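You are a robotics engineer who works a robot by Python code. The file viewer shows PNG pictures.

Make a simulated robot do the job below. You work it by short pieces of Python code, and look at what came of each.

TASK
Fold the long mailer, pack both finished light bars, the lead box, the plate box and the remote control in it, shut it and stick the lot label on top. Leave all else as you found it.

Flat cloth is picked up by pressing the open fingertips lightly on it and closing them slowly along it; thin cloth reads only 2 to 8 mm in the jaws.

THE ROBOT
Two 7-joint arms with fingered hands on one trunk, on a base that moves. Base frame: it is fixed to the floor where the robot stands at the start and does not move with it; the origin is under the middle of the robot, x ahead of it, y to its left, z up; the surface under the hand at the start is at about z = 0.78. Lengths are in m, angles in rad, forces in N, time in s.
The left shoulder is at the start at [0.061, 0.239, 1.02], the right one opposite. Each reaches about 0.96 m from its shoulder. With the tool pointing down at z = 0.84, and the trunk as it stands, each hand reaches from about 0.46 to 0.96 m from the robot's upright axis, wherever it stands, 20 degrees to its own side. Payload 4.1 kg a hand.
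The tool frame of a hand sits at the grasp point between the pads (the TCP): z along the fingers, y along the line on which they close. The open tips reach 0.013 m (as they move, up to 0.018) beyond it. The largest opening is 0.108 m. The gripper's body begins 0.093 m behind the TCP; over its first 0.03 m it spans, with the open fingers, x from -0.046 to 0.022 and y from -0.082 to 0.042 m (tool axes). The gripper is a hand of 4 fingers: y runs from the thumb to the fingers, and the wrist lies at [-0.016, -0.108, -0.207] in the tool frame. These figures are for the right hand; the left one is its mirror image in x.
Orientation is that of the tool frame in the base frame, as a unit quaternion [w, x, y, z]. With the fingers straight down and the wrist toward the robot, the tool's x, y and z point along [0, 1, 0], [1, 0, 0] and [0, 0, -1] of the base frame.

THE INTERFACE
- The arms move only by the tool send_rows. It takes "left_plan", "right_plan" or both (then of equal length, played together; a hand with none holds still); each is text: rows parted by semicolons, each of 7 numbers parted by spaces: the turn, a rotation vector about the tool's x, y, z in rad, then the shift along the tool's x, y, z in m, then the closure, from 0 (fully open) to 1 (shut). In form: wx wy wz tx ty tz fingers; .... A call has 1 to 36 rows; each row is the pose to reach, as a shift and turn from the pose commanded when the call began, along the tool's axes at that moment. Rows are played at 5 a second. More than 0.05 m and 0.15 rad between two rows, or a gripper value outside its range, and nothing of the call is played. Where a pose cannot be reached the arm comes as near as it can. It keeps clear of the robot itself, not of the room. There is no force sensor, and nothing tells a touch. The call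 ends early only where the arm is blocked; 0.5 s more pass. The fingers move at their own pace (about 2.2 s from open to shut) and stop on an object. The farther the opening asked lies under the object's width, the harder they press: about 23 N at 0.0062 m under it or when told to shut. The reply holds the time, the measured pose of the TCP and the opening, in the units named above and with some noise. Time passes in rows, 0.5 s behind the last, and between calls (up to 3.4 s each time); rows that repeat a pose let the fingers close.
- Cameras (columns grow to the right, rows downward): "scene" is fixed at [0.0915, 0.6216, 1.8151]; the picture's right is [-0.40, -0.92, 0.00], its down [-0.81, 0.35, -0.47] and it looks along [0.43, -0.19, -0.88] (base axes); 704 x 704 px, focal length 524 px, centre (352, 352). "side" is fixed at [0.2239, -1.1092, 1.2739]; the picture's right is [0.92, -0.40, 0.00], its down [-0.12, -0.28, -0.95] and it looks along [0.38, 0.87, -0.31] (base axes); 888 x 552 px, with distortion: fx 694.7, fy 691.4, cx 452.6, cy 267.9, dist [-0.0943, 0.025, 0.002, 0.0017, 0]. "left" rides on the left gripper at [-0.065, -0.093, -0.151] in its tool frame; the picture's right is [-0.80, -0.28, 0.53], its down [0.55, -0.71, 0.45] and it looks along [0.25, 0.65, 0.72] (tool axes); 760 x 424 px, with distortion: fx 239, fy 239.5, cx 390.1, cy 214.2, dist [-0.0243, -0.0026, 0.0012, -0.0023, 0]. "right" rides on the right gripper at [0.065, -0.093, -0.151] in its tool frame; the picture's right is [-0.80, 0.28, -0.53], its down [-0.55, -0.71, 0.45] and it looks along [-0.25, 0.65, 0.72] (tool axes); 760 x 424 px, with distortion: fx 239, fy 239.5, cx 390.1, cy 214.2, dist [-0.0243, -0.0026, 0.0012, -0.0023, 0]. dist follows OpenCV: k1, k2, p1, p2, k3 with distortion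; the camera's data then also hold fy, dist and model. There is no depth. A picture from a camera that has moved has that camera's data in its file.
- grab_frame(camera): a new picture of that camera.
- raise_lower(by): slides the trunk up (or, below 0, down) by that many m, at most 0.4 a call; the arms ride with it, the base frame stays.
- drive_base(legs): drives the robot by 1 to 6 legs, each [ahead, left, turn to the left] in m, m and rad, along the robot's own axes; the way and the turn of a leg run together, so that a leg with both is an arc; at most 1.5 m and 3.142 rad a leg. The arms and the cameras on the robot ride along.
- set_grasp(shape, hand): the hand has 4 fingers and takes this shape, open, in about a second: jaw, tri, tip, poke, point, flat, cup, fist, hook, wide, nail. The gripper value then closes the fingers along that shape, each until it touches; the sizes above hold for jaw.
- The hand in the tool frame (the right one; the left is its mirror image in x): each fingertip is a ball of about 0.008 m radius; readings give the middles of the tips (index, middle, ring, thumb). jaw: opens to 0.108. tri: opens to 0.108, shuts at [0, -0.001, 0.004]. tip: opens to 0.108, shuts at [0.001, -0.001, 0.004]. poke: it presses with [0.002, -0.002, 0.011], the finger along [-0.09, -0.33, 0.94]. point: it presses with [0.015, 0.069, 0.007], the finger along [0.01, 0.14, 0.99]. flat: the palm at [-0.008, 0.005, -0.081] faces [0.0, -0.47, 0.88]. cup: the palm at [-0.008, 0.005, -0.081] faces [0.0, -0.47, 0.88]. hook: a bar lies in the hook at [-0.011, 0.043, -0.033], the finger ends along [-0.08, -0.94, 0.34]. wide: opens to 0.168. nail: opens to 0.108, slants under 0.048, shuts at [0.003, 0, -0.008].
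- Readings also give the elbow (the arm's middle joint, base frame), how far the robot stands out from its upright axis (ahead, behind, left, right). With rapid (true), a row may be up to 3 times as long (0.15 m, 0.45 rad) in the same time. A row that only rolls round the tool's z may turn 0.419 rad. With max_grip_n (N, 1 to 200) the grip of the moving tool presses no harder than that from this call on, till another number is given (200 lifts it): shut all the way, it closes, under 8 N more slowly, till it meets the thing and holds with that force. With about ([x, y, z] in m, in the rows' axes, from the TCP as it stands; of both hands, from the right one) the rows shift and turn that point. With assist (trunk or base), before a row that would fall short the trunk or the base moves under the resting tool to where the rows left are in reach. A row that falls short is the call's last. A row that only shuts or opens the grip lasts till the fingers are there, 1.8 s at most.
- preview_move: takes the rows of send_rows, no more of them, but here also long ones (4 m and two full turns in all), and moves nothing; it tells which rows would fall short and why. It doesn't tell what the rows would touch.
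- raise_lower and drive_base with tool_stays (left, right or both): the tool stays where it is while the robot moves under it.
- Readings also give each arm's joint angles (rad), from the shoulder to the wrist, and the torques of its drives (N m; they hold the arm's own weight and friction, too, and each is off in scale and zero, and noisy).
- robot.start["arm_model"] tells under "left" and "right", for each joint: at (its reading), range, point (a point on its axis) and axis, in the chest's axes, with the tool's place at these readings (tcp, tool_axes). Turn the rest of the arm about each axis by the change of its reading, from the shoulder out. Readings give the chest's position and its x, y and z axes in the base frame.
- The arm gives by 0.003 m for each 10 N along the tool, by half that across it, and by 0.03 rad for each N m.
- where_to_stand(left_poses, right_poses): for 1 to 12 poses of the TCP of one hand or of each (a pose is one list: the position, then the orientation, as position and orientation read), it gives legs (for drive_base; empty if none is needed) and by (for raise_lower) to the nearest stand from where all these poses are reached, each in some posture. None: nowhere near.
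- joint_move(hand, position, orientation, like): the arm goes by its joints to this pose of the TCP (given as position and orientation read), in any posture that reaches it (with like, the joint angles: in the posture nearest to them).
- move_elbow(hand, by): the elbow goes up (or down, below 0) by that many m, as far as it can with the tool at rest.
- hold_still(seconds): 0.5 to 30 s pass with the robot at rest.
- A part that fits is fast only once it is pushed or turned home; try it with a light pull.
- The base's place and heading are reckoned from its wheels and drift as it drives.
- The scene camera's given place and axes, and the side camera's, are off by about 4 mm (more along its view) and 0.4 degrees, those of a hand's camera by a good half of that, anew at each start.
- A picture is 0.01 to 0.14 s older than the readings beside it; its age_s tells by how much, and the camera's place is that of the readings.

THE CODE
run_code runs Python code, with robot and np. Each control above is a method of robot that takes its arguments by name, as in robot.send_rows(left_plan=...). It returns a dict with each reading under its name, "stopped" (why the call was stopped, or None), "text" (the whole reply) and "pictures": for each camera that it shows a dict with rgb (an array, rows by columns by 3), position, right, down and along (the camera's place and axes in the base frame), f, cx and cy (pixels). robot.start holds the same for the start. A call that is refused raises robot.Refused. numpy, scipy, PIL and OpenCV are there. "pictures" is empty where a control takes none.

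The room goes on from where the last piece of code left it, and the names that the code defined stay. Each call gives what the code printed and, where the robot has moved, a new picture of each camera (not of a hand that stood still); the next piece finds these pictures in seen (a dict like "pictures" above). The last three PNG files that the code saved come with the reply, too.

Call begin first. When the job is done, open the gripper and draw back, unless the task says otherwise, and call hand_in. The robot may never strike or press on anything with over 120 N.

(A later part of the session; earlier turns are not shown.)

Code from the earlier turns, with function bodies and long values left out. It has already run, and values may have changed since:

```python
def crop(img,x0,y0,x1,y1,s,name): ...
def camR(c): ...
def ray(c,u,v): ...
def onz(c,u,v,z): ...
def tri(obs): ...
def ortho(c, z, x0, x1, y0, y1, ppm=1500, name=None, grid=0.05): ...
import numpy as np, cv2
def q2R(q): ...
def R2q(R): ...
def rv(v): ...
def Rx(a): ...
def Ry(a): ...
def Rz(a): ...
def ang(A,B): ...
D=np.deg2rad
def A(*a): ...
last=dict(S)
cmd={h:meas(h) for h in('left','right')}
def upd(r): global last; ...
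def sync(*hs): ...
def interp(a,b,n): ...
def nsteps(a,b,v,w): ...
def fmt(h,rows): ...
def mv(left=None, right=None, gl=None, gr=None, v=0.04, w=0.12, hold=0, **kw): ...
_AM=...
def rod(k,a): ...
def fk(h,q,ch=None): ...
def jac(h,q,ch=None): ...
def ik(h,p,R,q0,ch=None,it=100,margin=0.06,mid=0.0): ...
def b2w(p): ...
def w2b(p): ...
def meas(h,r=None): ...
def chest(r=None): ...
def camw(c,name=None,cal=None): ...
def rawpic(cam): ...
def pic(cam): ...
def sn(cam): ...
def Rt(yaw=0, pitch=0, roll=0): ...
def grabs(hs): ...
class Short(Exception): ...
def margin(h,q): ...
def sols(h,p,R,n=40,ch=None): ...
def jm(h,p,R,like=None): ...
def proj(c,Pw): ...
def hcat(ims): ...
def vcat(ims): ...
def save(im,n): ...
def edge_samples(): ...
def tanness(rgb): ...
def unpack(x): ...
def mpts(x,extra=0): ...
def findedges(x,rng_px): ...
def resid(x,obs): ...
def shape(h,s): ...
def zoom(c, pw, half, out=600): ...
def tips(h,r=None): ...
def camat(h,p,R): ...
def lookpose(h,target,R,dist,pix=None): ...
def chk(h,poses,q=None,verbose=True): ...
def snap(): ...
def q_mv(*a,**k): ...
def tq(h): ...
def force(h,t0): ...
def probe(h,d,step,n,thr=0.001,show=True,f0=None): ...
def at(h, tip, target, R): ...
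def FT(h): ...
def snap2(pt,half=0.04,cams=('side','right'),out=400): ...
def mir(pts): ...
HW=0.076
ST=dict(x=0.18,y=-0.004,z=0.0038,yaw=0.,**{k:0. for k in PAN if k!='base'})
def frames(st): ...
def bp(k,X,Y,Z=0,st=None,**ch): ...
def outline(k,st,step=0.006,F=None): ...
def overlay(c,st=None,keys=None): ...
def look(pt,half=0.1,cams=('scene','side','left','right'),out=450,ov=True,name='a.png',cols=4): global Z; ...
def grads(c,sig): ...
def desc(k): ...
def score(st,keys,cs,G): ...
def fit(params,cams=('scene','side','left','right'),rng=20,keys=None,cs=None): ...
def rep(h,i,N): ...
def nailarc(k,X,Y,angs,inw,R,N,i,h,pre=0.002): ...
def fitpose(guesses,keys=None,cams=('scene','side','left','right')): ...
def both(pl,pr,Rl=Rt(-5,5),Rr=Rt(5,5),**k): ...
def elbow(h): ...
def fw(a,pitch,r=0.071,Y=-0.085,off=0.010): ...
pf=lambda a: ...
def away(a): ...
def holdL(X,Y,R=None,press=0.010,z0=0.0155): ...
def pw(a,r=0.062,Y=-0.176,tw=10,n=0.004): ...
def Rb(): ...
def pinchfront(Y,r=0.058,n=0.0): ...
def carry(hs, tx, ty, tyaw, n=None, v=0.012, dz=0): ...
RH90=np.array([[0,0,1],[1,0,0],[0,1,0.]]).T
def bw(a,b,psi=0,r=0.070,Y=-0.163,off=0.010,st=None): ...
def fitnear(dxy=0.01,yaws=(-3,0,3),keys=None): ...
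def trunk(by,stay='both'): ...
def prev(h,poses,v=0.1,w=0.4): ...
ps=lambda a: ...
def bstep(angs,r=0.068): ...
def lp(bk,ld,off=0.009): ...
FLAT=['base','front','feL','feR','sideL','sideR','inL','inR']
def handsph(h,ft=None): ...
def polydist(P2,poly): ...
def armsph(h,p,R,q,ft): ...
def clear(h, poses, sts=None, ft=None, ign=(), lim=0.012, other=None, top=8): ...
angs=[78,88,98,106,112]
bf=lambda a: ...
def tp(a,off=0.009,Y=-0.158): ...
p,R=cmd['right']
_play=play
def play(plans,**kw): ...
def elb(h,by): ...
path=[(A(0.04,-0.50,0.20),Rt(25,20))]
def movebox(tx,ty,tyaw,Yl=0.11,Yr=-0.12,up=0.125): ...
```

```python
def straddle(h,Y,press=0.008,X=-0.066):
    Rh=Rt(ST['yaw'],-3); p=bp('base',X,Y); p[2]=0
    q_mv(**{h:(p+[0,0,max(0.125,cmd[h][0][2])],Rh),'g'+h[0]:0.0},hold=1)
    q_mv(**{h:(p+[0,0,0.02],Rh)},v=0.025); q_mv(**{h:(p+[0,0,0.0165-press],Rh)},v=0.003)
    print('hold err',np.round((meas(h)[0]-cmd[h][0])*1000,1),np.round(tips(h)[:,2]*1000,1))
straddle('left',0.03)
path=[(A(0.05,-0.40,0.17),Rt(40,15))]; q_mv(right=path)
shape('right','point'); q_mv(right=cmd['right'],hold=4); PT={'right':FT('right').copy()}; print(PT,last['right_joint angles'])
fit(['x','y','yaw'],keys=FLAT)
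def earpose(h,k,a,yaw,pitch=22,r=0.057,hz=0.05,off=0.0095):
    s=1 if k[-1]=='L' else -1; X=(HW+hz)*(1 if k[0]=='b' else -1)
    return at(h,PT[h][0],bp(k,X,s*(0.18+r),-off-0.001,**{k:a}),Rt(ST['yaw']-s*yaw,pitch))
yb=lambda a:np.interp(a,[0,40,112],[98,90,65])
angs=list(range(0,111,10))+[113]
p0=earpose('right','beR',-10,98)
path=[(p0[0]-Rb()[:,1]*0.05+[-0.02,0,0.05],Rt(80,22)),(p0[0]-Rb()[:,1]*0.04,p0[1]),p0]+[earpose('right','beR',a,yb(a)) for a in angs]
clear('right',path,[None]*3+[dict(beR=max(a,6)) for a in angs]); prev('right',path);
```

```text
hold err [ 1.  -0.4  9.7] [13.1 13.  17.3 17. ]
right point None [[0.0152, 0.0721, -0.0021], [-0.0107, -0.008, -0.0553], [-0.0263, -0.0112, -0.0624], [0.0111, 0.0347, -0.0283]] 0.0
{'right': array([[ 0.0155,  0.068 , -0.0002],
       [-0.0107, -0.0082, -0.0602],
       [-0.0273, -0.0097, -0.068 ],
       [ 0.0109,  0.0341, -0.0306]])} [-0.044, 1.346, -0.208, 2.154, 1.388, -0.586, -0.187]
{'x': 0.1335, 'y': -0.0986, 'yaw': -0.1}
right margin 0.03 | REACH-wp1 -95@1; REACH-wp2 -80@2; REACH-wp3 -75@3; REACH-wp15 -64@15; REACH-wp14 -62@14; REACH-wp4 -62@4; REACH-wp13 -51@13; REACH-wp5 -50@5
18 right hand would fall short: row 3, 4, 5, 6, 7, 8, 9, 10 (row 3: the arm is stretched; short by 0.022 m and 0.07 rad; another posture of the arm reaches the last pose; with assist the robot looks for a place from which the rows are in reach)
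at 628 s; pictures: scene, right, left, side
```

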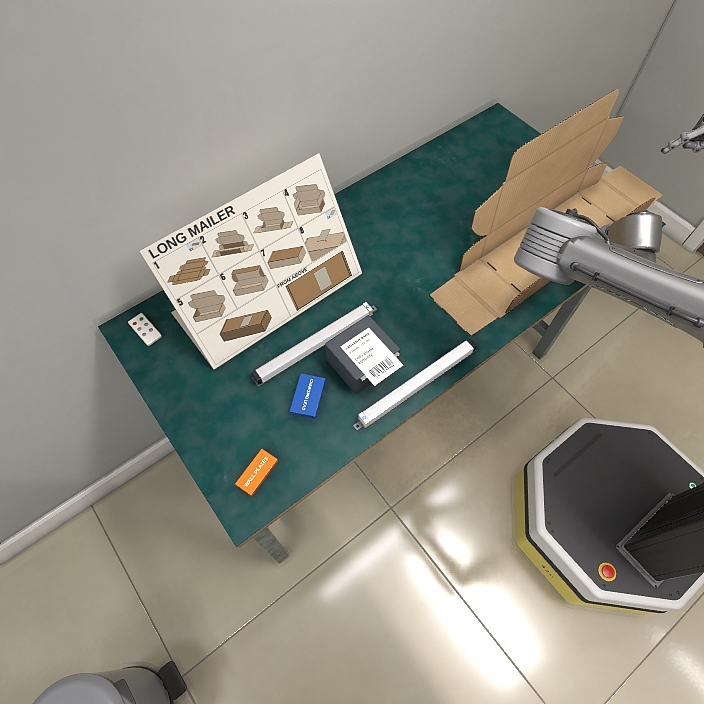

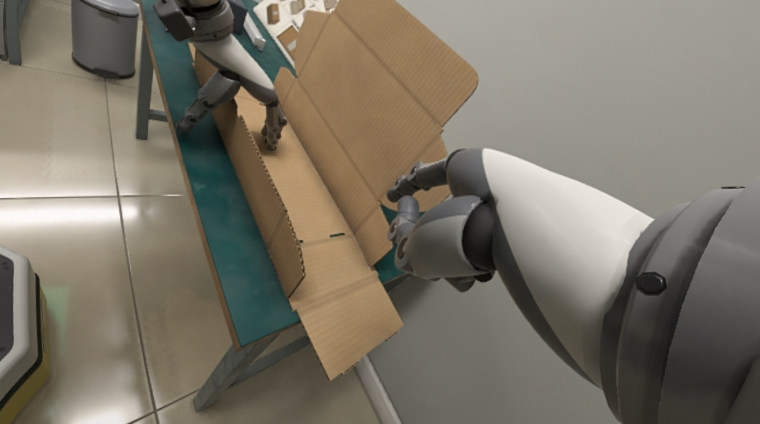

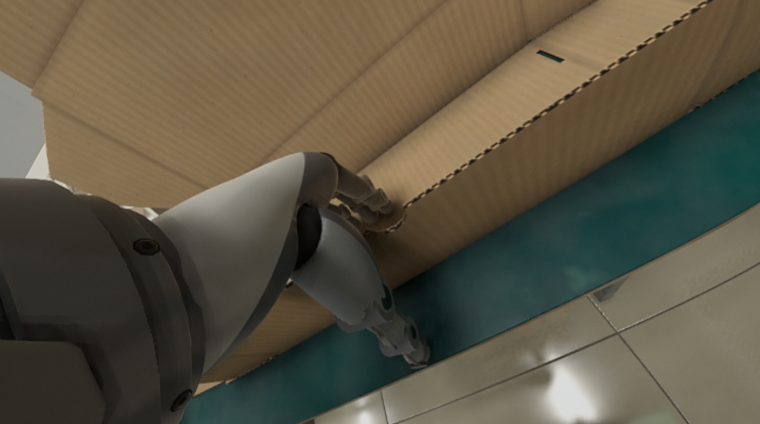

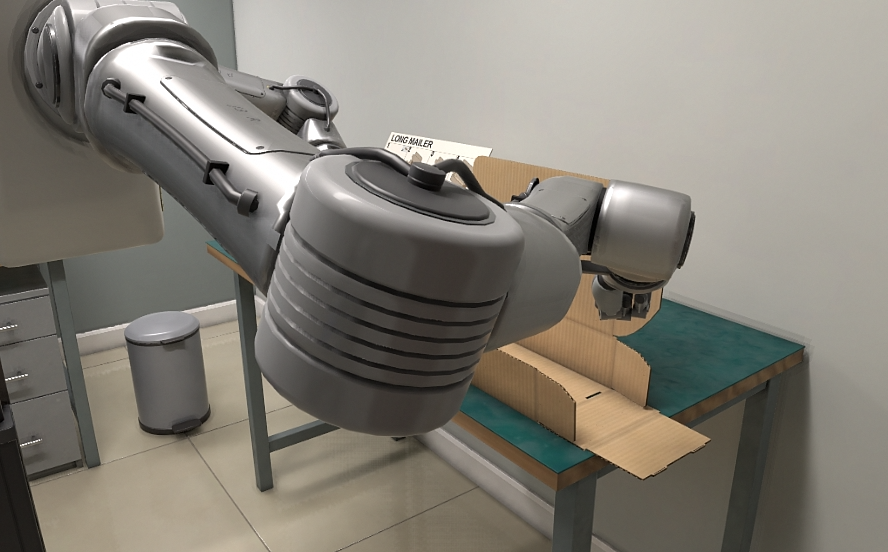

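```python
shape('right','poke'); q_mv(right=cmd['right'],hold=4); PT['right']=FT('right').copy(); print(PT['right'])
def Rhs(h,tilt=30,psi=0):
    # handshake pose: fingers point to the box's middle, thumb side to the robot; psi>0 turns them ahead
    R=Rz(D(-psi))@rod(A(1,0,0),D(-tilt))@RH90
    if h=='left':
        M=np.diag([1,-1,1.]); R=M@R@np.diag([-1,1,1.])
    return Rb()@R
def earpose(h,k,a,psi,tilt=30,r=0.057,hz=0.045,off=0.0095):
    s=1 if k[-1]=='L' else -1; X=(HW+hz)*(1 if k[0]=='b' else -1)
    return at(h,PT[h][0],bp(k,X,s*(0.18+r),-off-0.001,**{k:a}),Rhs(h,tilt,psi))
angs=list(range(0,111,10))+[113]
def earpath(h,k,psi0,psi1,a0=-10,amax=113,**kw):
    s=1 if h=='left' else -1
    an=[a for a in range(0,amax-2,10)]+[amax]
    p0=earpose(h,k,a0,psi0,**kw); out=Rb()[:,1]*s
    path=[(p0[0]+out*0.05+[0,0,0.04],p0[1]),(p0[0]+out*0.04,p0[1]),p0]+[earpose(h,k,a,np.interp(a,[0,70],[psi0,psi1]),**kw) for a in an]
    return path,[None]*3+[{k:max(a,ST[k])} for a in an]
path,sts=earpath('right','beR',0,10); clear('right',path,sts); prev('right',path);
path2,sts2=earpath('right','feR',30,10); clear('right',path2,sts2); prev('right',path2);
```

```text
right poke None [[0.0025, 0.0041, 0.0038], [-0.0098, -0.0031, -0.0496], [-0.0268, -0.0083, -0.0529], [0.0064, -0.0004, -0.0415]] 0.0
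[[ 0.0035 -0.001   0.0035]
 [-0.0103 -0.0037 -0.0515]
 [-0.0272 -0.0067 -0.0596]
 [ 0.0059 -0.0036 -0.0439]]
right margin 0.43 | index_tip-beR 0@8; index-beR 4@15; thumb-beR 8@2
18 every row is in reach
right margin 0.38 | index-feR -4@3; index_tip-feR 0@7; thumb-feR 7@15; thumb-front 11@15
19 every row is in reach
at 631 s; pictures: scene, side
```

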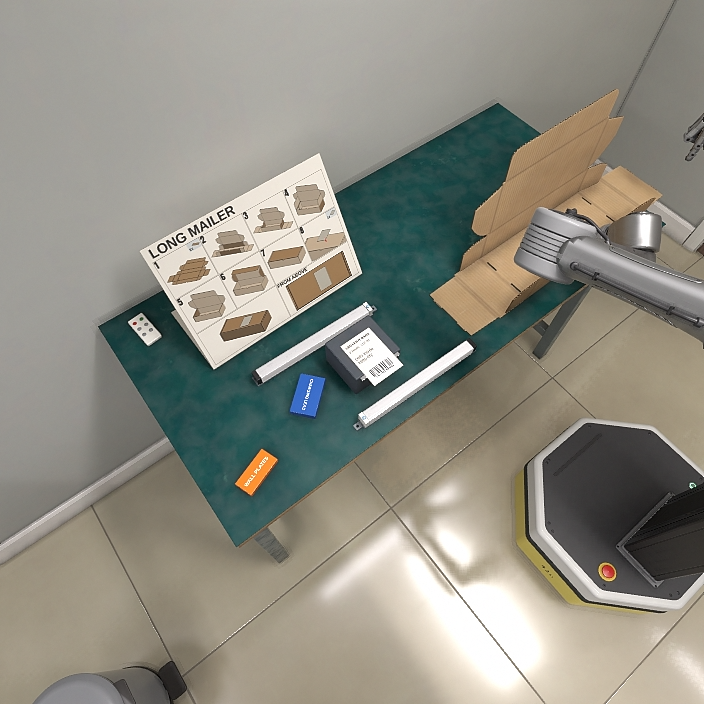

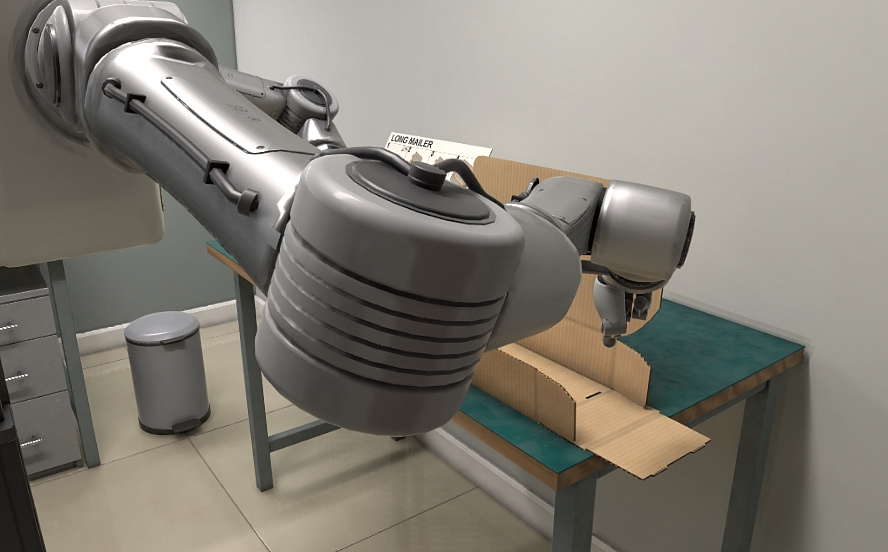

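```python
def foldear(h,k,path,psi1,hold=15):
    q_mv(**{h:path[:2]}); q_mv(**{h:path[2]},v=0.015)
    q_mv(**{h:path[3:]},v=0.007)
    ST[k]=112; fit([k],rng=15)
    upd(robot.hold_still(seconds=hold)); fit([k],rng=6)
    p,R=earpose(h,k,85,psi1); out=Rb()[:,1]*(1 if h=='left' else -1)
    q_mv(**{h:[(p,R),(p+out*0.07+[0,0,0.02],R)]},v=0.012)
    ST[k]=86; fit([k],rng=18); fit(['front'],rng=6); fit(['back'],rng=6)
foldear('right','beR',path,10)
look(bp('base',0.0,-0.18,0.05),0.13,('scene','side','right','left'))
```

```text
{'beR': 113.0}
{'beR': 110.0}
{'beR': 86.0}
{'front': 88.0}
{'back': 89.0}
at 658 s; pictures: scene, right, side, a.png
```

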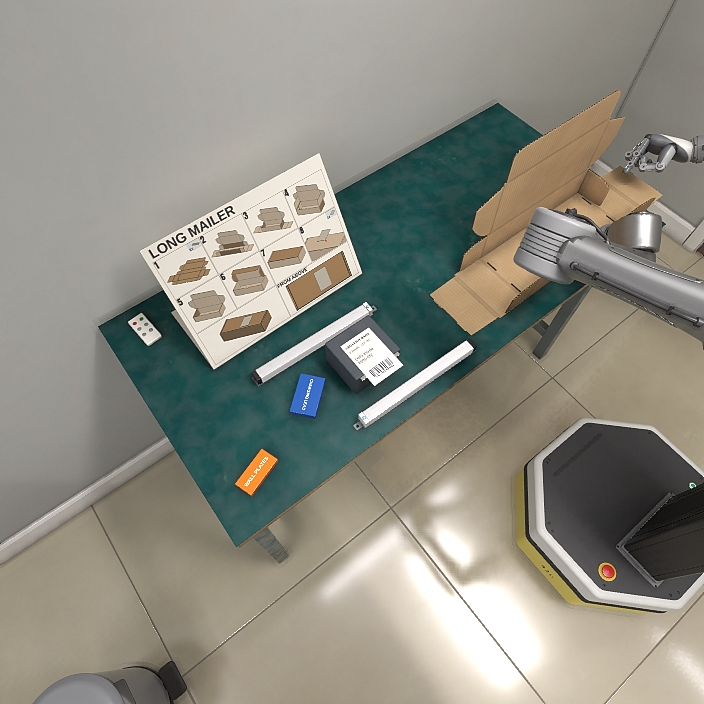

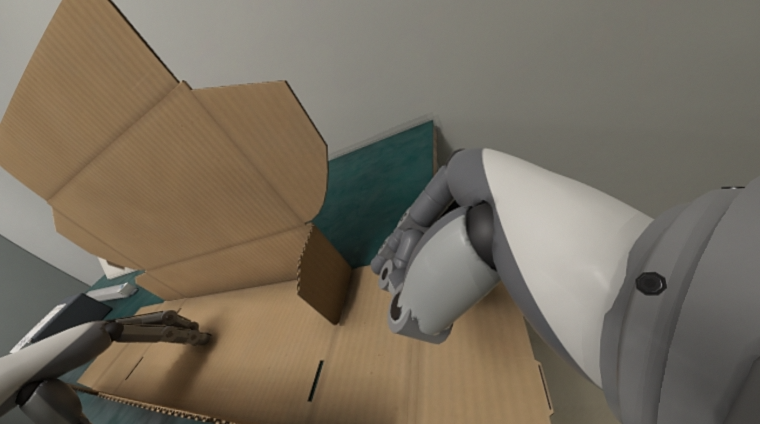

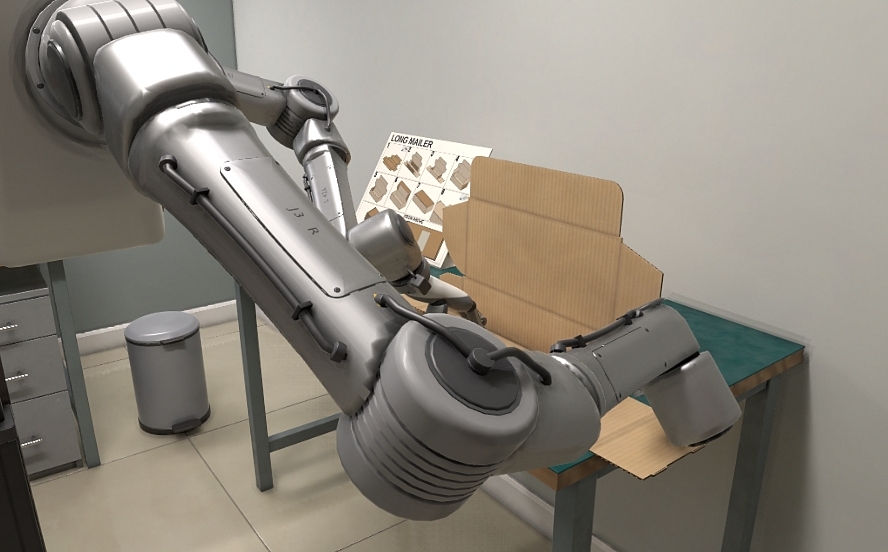

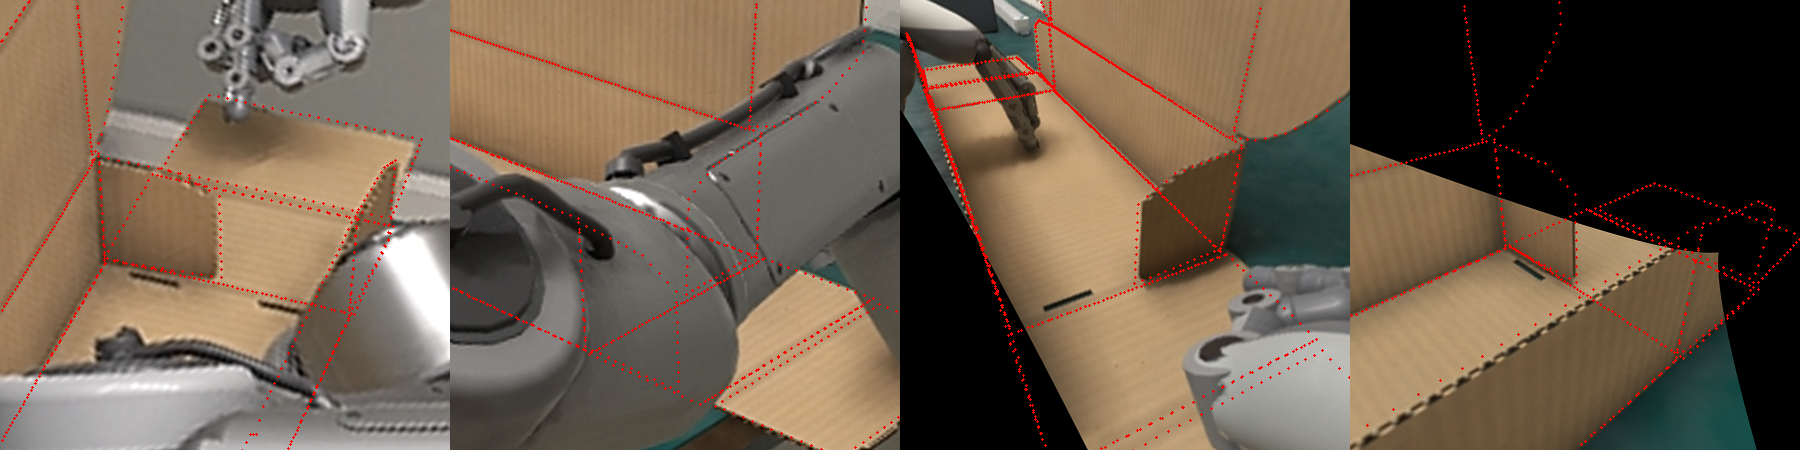

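```python
ST['front']=86
path2,sts2=earpath('right','feR',35,10,a0=-14)
p,R=cmd['right']; mid=(p-Rb()[:,1]*0.04+[0,0,0.01],R)
clear('right',[mid]+path2,[None]+sts2)
q_mv(right=mid)
foldear('right','feR',path2,10)
fit(['front'],cams=('left',),rng=8,keys=['front'])
look(bp('base',0.0,-0.18,0.05),0.13,('scene','right','left'))
```

```text
right margin 0.38 | index-feR -1@4; index_tip-feR 0@16; thumb-feR 7@16; index-beR 8@16; thumb-front 11@16
{'feR': 108.0}
{'feR': 114.0}
{'feR': 86.0}
{'front': 87.0}
{'back': 89.0}
{'front': 86.0}
at 685 s; pictures: scene, right, side, a.png
```

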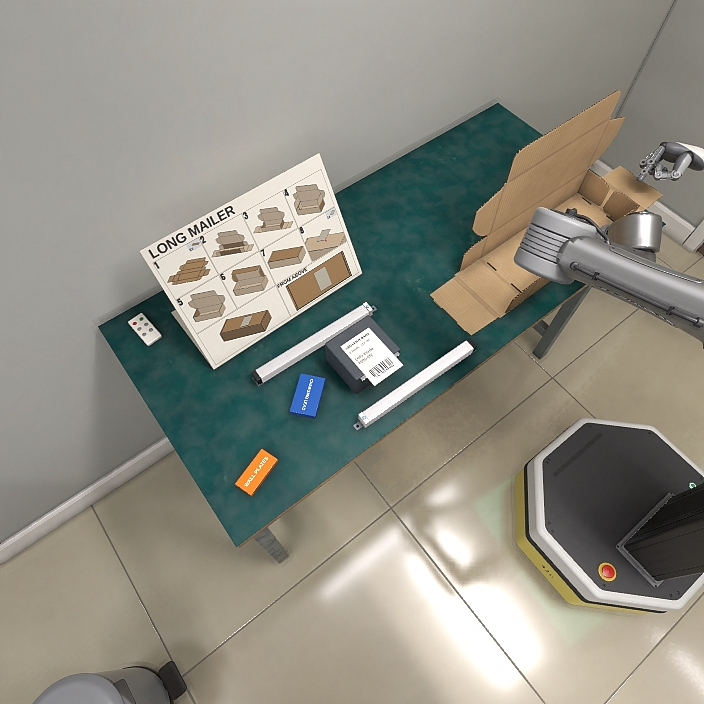

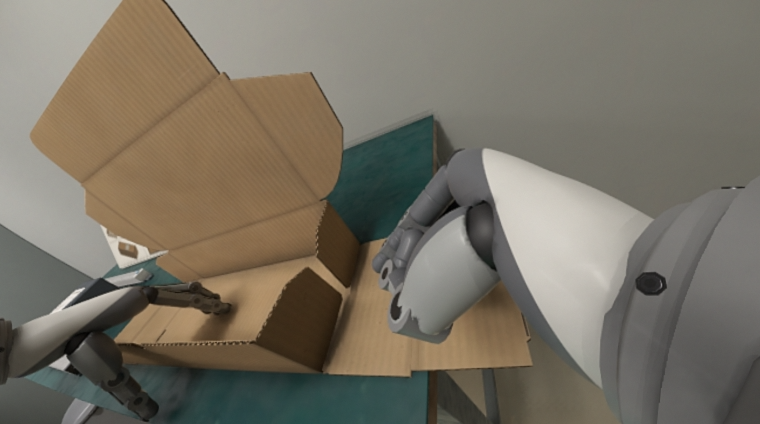

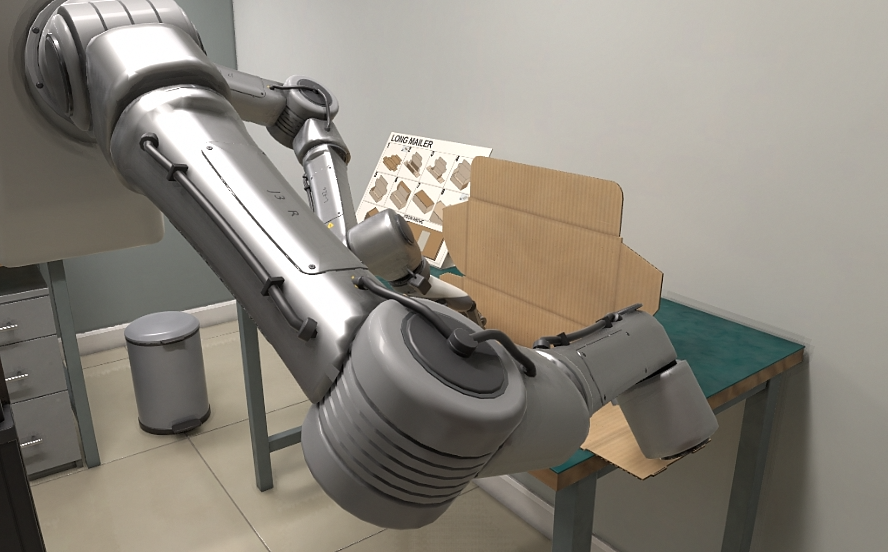

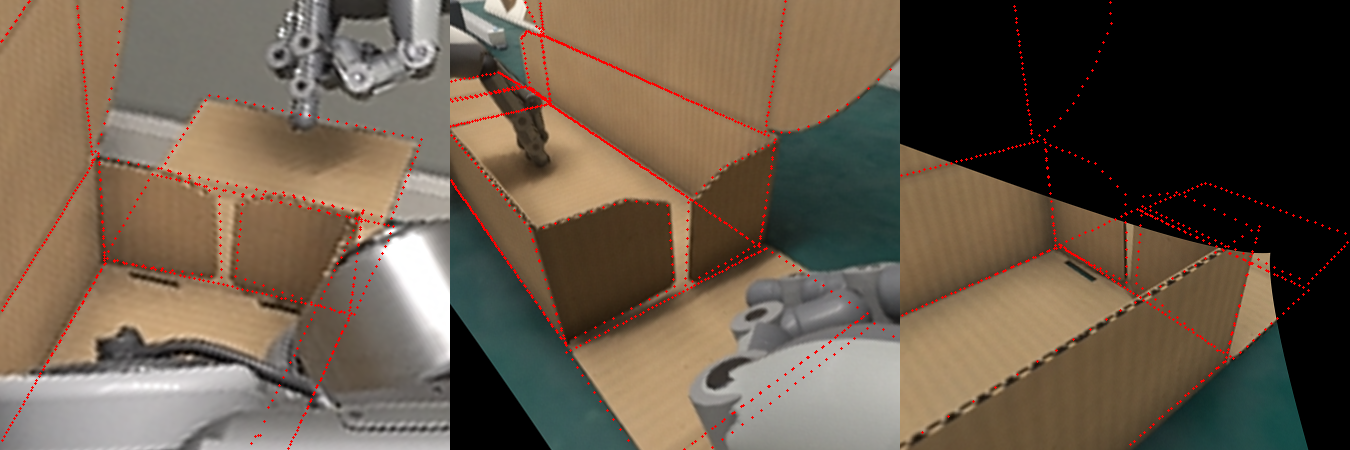

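```python
def sidepose(h,s3,tilt,psi,r=0.055,X=-0.005,off=0.0095):
    n='L' if h=='left' else 'R'; s=1 if h=='left' else -1
    st={'side'+n:s3[0],'rim'+n:s3[1],'in'+n:s3[2]}
    return at(h,PT[h][0],bp('in'+n,X,s*(0.274+r),-off-0.001,**st),Rhs(h,tilt,psi)),st
SEQ=[((0,0,0),0,20),((15,4,4),0,20),((30,8,8),3,18),((45,12,12),8,15),((60,15,15),15,12),((75,18,18),22,10),((88,22,22),30,10),((90,33,33),42,10),((90,45,45),55,10),((90,53,53),58,10),((90,60,60),58,10)]
ps_=[sidepose('right',*a) for a in SEQ]
p0=sidepose('right',(0,0,0),0,20,r=0.11,off=0.03)[0]; p1=sidepose('right',(0,0,0),0,20,off=0.03)[0]
path=[(p0[0]+[-0.02,0,0.11],Rhs('right',15,20)),p0,p1]+[a for a,b in ps_]; sts=[None]*3+[b for a,b in ps_]
clear('right',path,sts,top=14); prev('right',path);
```

```text
right margin 0.03 | REACH-wp8 -120@8; REACH-wp7 -100@7; REACH-wp6 -76@6; REACH-wp5 -52@5; REACH-wp4 -28@4; REACH-wp1 -21@1; ring-sideR -9@13; ring-rimR -8@13; REACH-wp3 -8@3; ring-inR -8@13; REACH-wp2 -6@2; thumb-inR -4@3; ring-beR -1@13; index-inR -1@3
16 right hand would fall short: row 4, 5 (row 4: the arm is stretched; short by 0.022 m and 0.052 rad; another posture of the arm reaches the last pose; with assist the robot looks for a place from which the rows are in reach)
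at 685 s; pictures: scene, side
```

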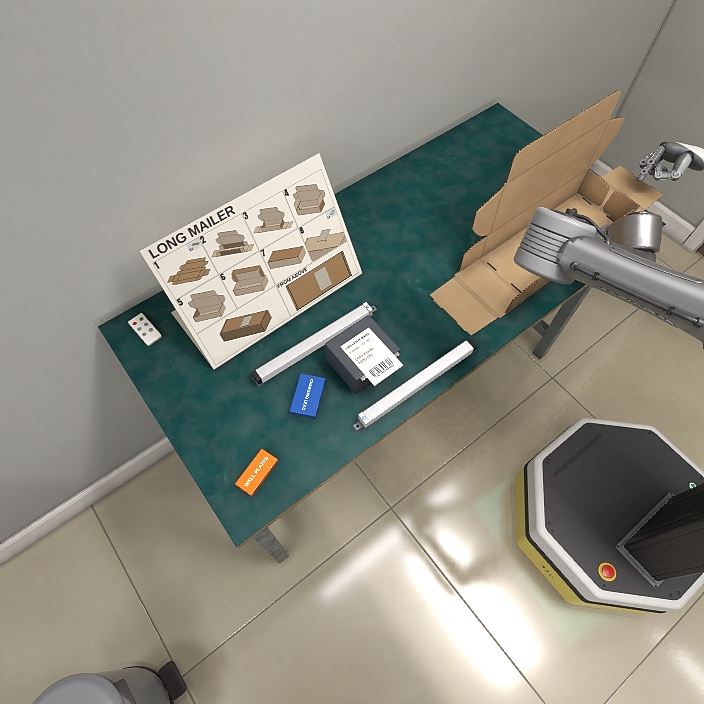

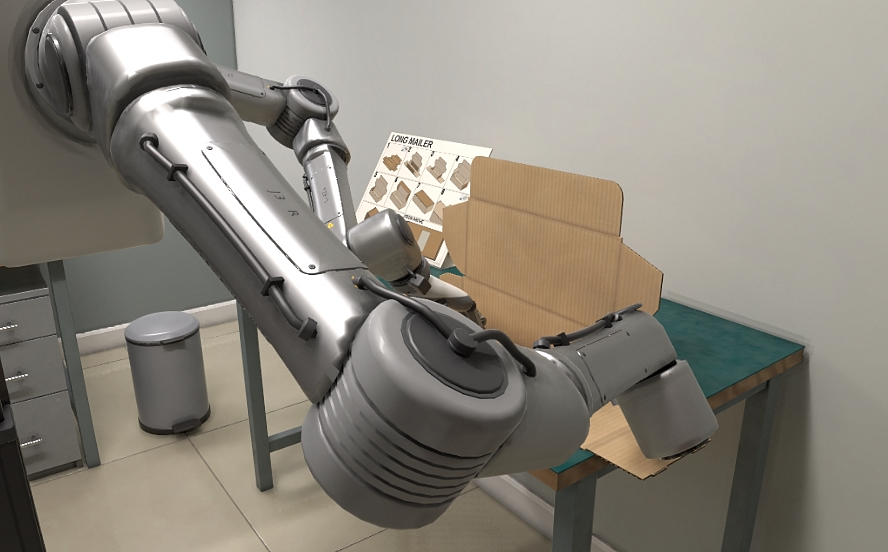

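```python
for h in _AM: _AM[h]['rng'][3,0]=0.36
SEQ=[((0,0,0),5,35),((15,4,4),5,32),((30,8,8),8,26),((45,12,12),12,20),((60,15,15),20,15),((75,18,18),28,10),((88,22,22),38,8),((90,33,33),52,5),((90,45,45),68,3),((90,53,53),78,0),((90,60,60),85,0)]
ps_=[sidepose('right',*a,X=-0.015) for a in SEQ]
p0=sidepose('right',(0,0,0),5,35,r=0.105,off=0.03,X=-0.04)[0]; p1=sidepose('right',(0,0,0),5,35,off=0.03,X=-0.015)[0]
path=[(p0[0]+[0,0,0.11],Rhs('right',15,30)),p0,p1]+[a for a,b in ps_]; sts=[None]*3+[b for a,b in ps_]
clear('right',path,sts,top=14); prev('right',path);
```

```text
right margin 0.03 | REACH-wp13 -26@13; REACH-wp12 -17@12; thumb-inR -7@3; REACH-wp11 -7@11; index-inR -3@3; index_tip-inR 0@13; thumb_tip-inR 3@3; ring-inR 9@13; thumbbase-inR 10@3; middle-inR 11@3; ring-rimR 12@13
16 every row is in reach
at 685 s; pictures: scene, side
```

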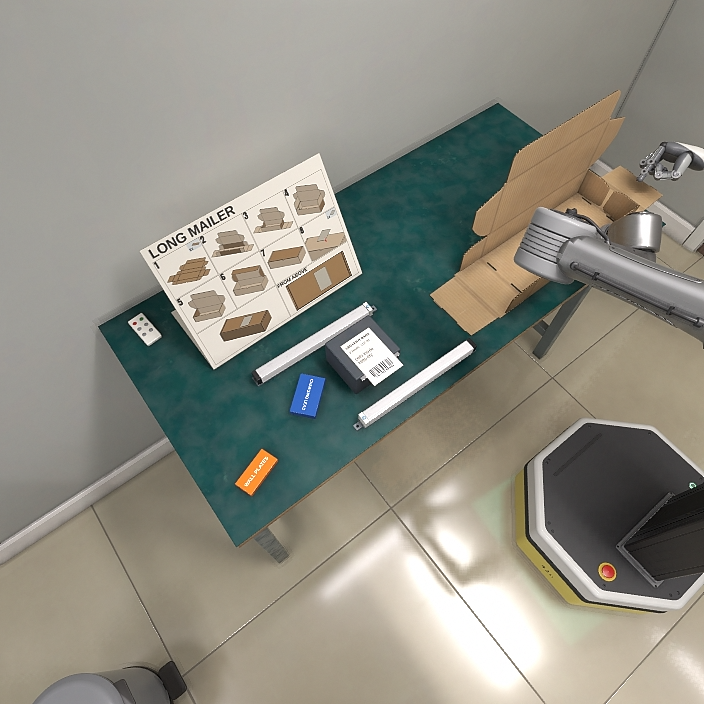

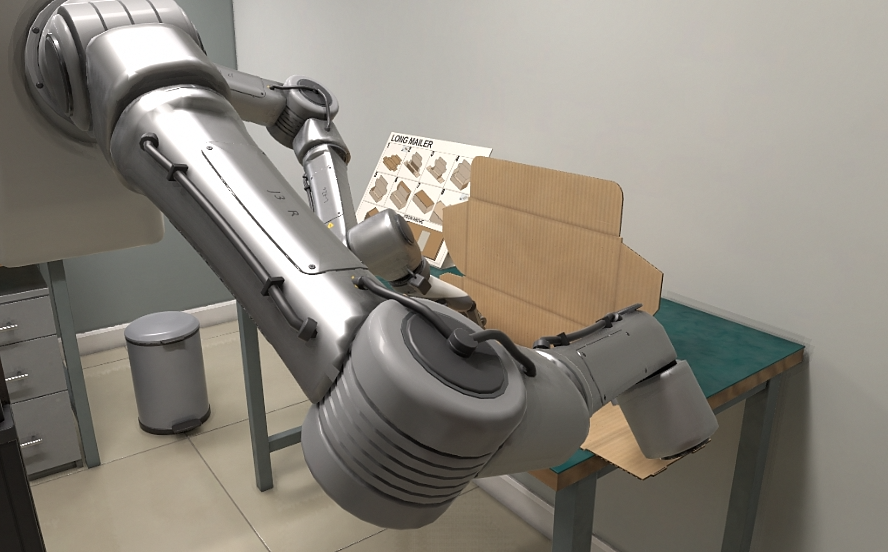

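```python
q_mv(right=path[:2]); q_mv(right=path[2],v=0.015)
q_mv(right=path[3:8],v=0.01)
def fitside(n,guess=None,rng=14,cams=('scene','side','left','right')):
    cs=[pic(c) for c in cams]; G=[grads(c,1.3) for c in cs]; a,b,c_='side'+n,'rim'+n,'in'+n
    if guess: ST.update({a:guess[0],b:guess[1],c_:guess[2]})
    s0=ST[a]; t0=ST[a]+ST[b]+ST[c_]
    best=max(((score({**ST,a:s,b:(t-s)/2,c_:(t-s)/2},[a,c_],cs,G),s,t) for s in np.arange(s0-rng,s0+rng+1,2) for t in np.arange(t0-1.5*rng,t0+1.5*rng+1,2)))
    _,s,t=best; ST.update({a:float(s),b:float((t-s)/2),c_:float((t-s)/2)}); print('side',s,'top',t-s)
fitside('R',(60,15,15))
look(bp('base',0.0,-0.20,0.08),0.15,('scene','side','right','left'))
```

```text
side 64 top 19.0
at 694 s; pictures: scene, right, side, a.png
```

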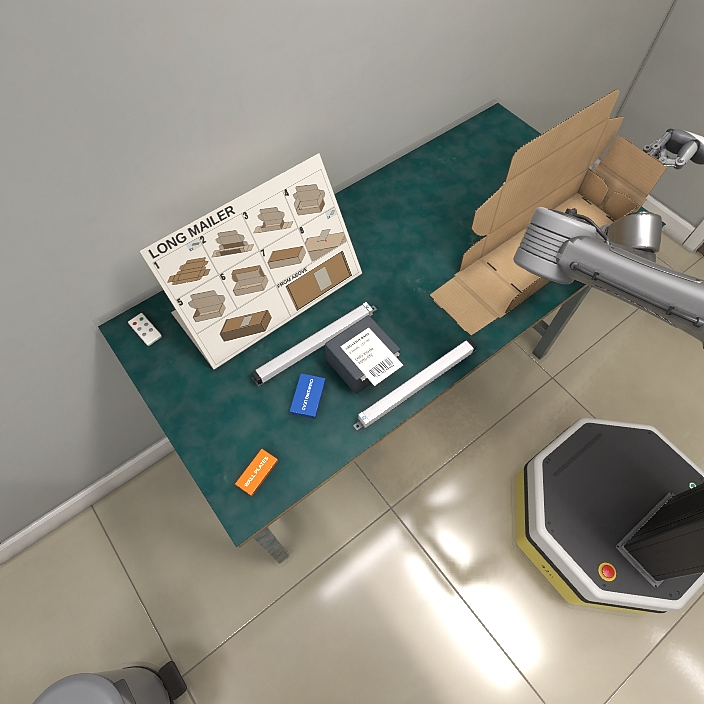

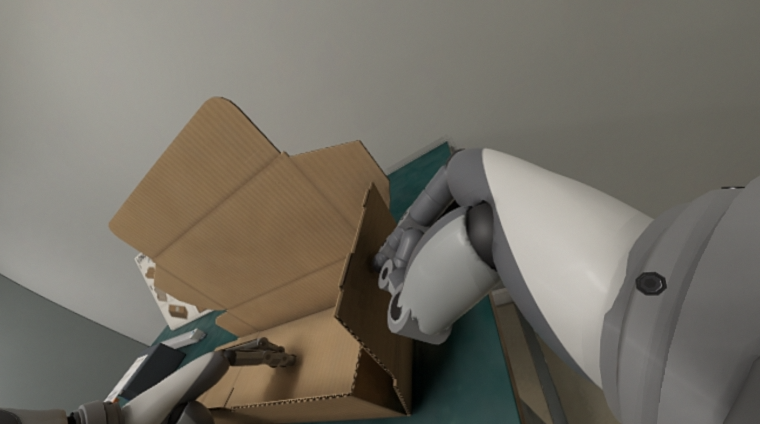

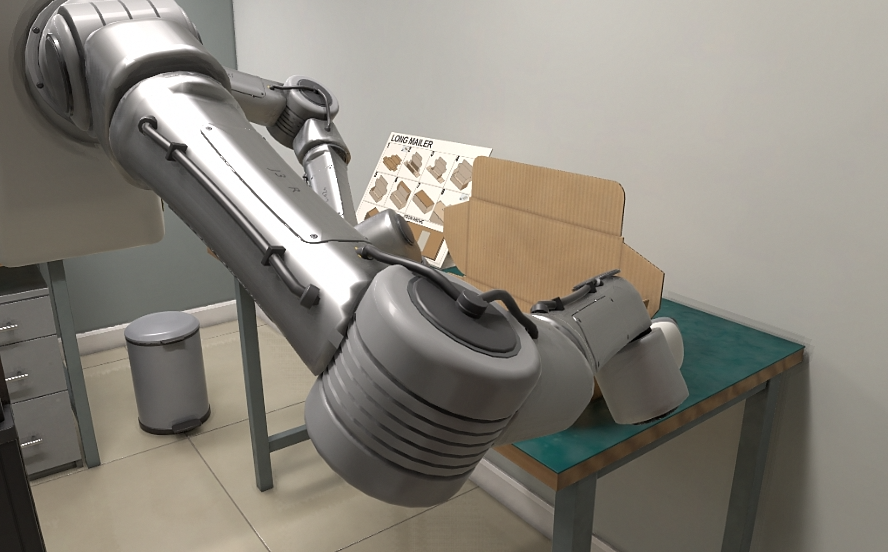

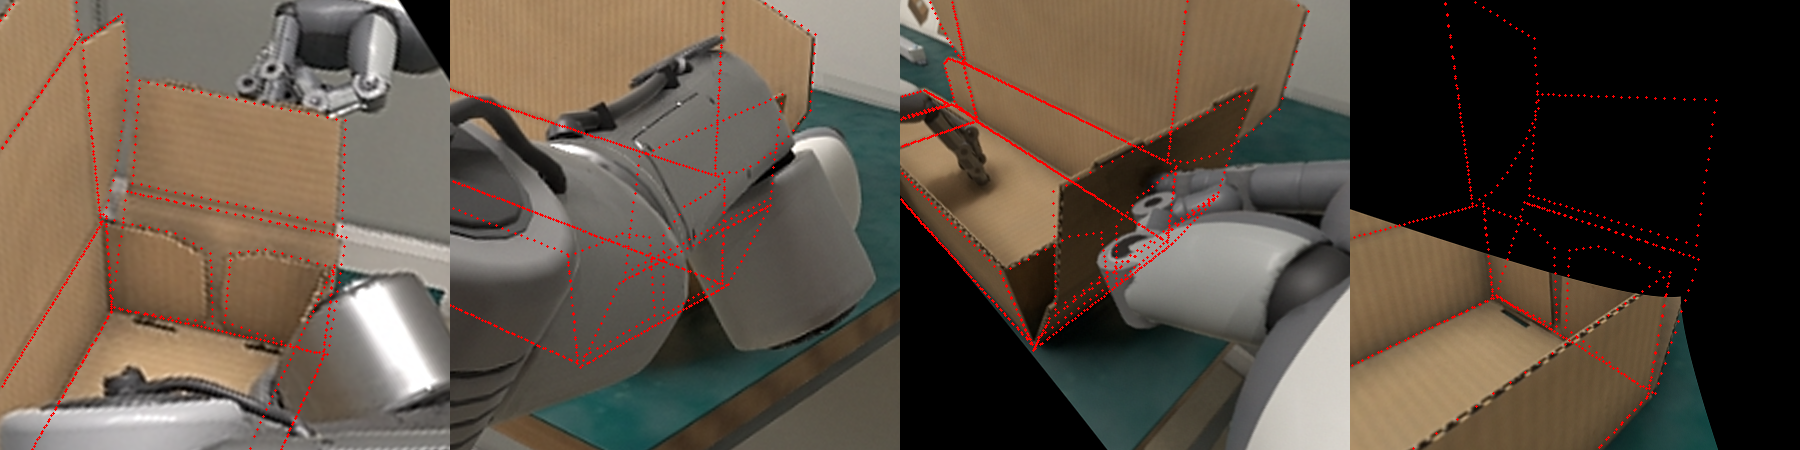

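```python
SEQ2=[((77,12,12),26,12),((90,15,15),34,8),((91,25,25),44,6),((91,35,35),55,5),((91,45,45),68,3)]
ps_=[sidepose('right',*a,X=-0.012) for a in SEQ2]
q_mv(right=[a for a,b in ps_[:3]],v=0.007,w=0.06); fitside('R',(90,25,25),rng=8); print(np.round((FT('right')-PT['right'])[0]*1000,1))
q_mv(right=[a for a,b in ps_[3:]],v=0.007,w=0.06); fitside('R',(90,45,45),rng=8); print(np.round((FT('right')-PT['right'])[0]*1000,1))
fit(['front','feR','beR'],rng=6); fit(['back'],rng=5)
look(bp('base',0.0,-0.17,0.06),0.13,('scene','side','right','left'),ov=False)
```

```text
side 90 top 50.0
[-1.9  2.8  0.3]
Traceback (most recent call last):
  File "code64", line 5, in <module>
    q_mv(right=[a for a,b in ps_[3:]],v=0.007,w=0.06); fitside('R',(90,45,45),rng=8); print(np.round((FT('right')-PT['right'])[0]*1000,1))
    ~~~~^^^^^^^^^^^^^^^^^^^^^^^^^^^^^^^^^^^^^^^^^^^^^
  File "code17", line 6, in q_mv
    with contextlib.redirect_stdout(f): mv(*a,**k)
                                        ~~^^^^^^^^
  File "code4", line 20, in mv
    ok=play(plans,**kw)
  File "code55", line 10, in play
    if not t.startswith('every row is in reach'): raise Short('preview: '+t[:600])
                                                  ^^^^^^^^^^^^^^^^^^^^^^^^^^^^^^^^
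Short: preview: right hand would fall short: row 8 (row 8: joint 3, 5 at its end (1 is at the shoulder); short by 0.004 m and 0.07 rad; another posture of the arm reaches the last pose; with assist the robot looks for a place from which the rows are in reach)
right fingertips at the last pose, as now bent (base frame): [[0.711, -0.324, 0.88], [0.711, -0.356, 0.926], [0.712, -0.375, 0.927], [0.708, -0.339, 0.926]]
at 697 s; pictures: scene, right, side
```

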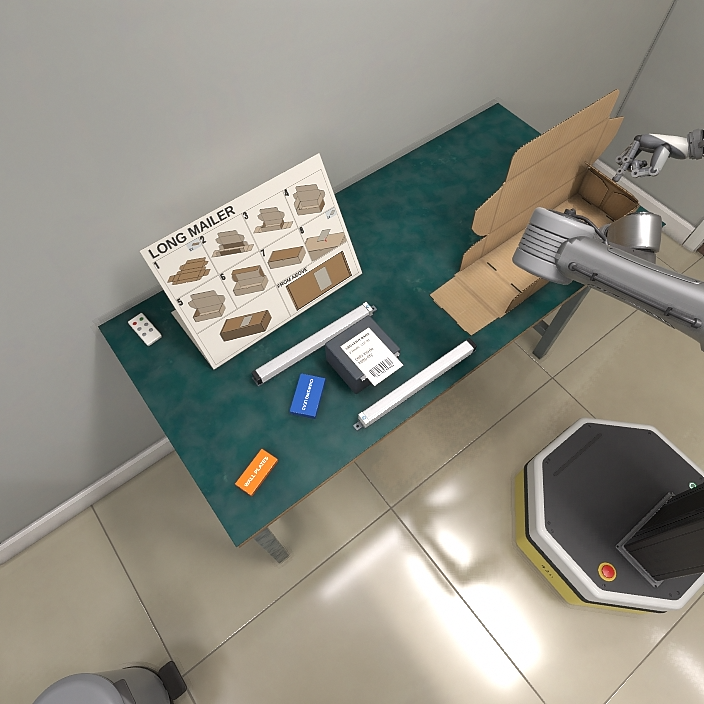

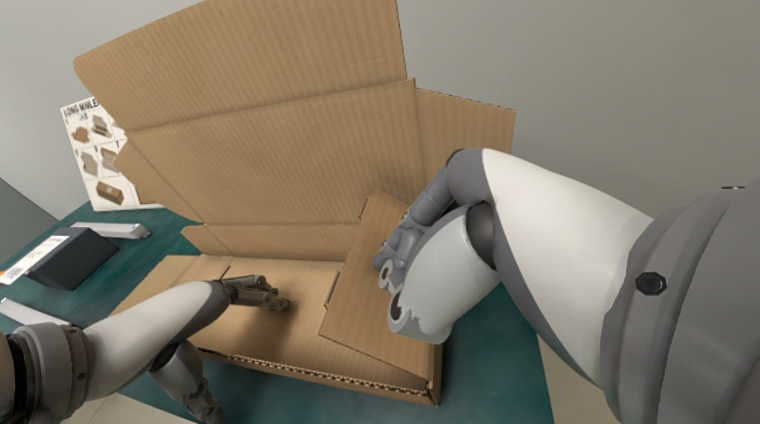

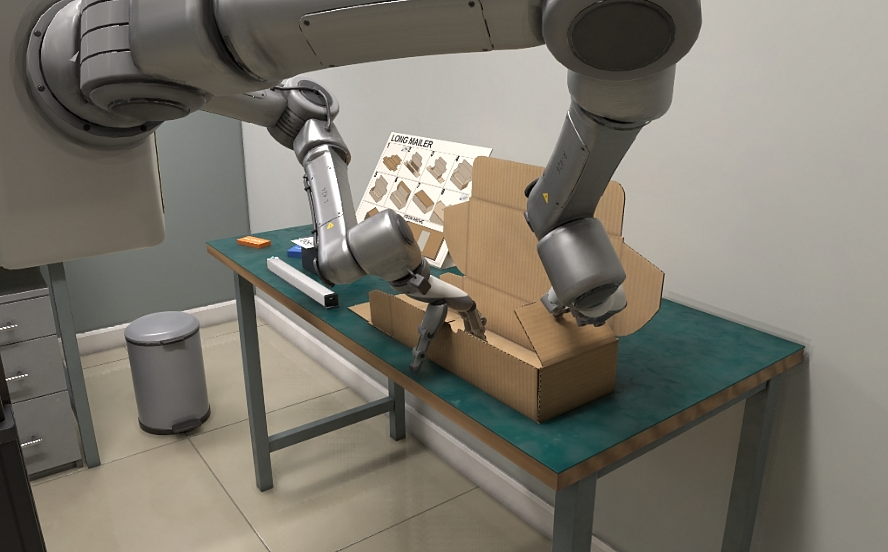

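```python
print(last['right_joint angles'],elbow('right'))
for nm,sq in {'a':[((91,35,35),46,6),((91,45,45),50,6),((91,55,55),55,6)],'b':[((91,35,35),52,-8),((91,45,45),60,-20),((91,55,55),68,-30)],'c':[((91,35,35),52,15),((91,45,45),60,25),((91,55,55),68,30)]}.items():
    ps_=[sidepose('right',*a,X=-0.012,r=0.06) for a in sq]; print(nm); clear('right',[a for a,b in ps_],[b for a,b in ps_]); prev('right',[a for a,b in ps_],w=0.1)
```

```text
[1.403, 1.286, -1.976, 2.014, 2.691, 0.319, -0.031] [-0.1547 -0.5473  0.5382]
a
right margin 0.03 | ring-rimR -9@2; ring-inR -9@2; ring-sideR -2@2; index_tip-inR -2@0; index-inR 3@2; ring-beR 5@2; middle-inR 7@2
3 every row is in reach
b
right margin 0.19 | index_tip-inR -2@0; index-inR 5@0; ring-inR 6@2
9 every row is in reach
c
right margin 0.03 | REACH-wp2 -36@2; REACH-wp1 -20@1; index_tip-inR -2@0; ring-inR 2@2; ring-rimR 2@2; index-inR 3@2; ring-sideR 7@2
8 right hand would fall short: row 5, 6, 7, 8 (row 5: joint 3, 5 at its end (1 is at the shoulder); short by 0.008 m and 0.105 rad; another posture of the arm reaches the last pose; with assist the robot looks for a place from which the rows are in reach)
at 697 s; pictures: scene, side
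```

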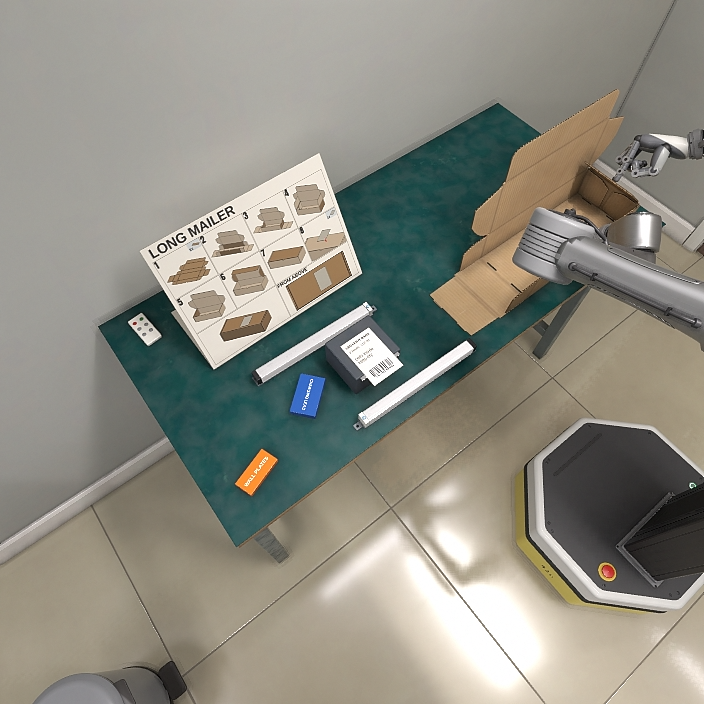

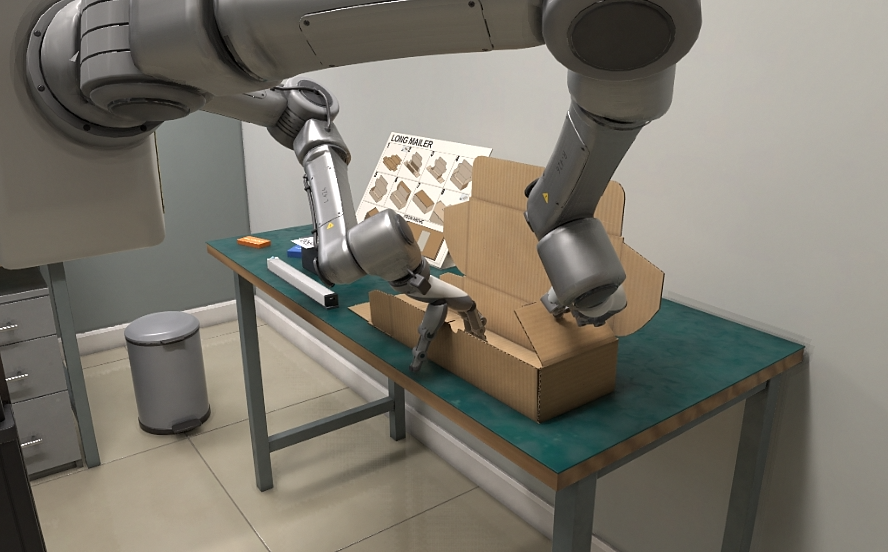

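```python
sq=[((91,35,35),52,-8),((91,45,45),60,-20),((91,55,55),68,-30)]
ps_=[sidepose('right',*a,X=-0.012,r=0.06) for a in sq]
q_mv(right=[a for a,b in ps_[:2]],v=0.007,w=0.06); fitside('R',(90,44,44),rng=8); print(np.round((FT('right')-PT['right'])[0]*1000,1))
look(bp('base',0.0,-0.17,0.06),0.12,('scene','side','right'),ov=False,name='a.png')
q_mv(right=ps_[2][0],v=0.005,w=0.05); fitside('R',(90,54,54),rng=8); print(np.round((FT('right')-PT['right'])[0]*1000,1))
fit(['front'],rng=6); fit(['back'],rng=5)
look(bp('base',0.0,-0.17,0.06),0.12,('scene','side','right'),ov=False,name='b.png')
```

```text
side 94 top 84.0
[-1.7  3.4  0.5]
side 94 top 106.0
[-1.7  5.2  0.5]
{'front': 87.0}
{'back': 89.0}
at 701 s; pictures: scene, right, side, a.png, b.png
```

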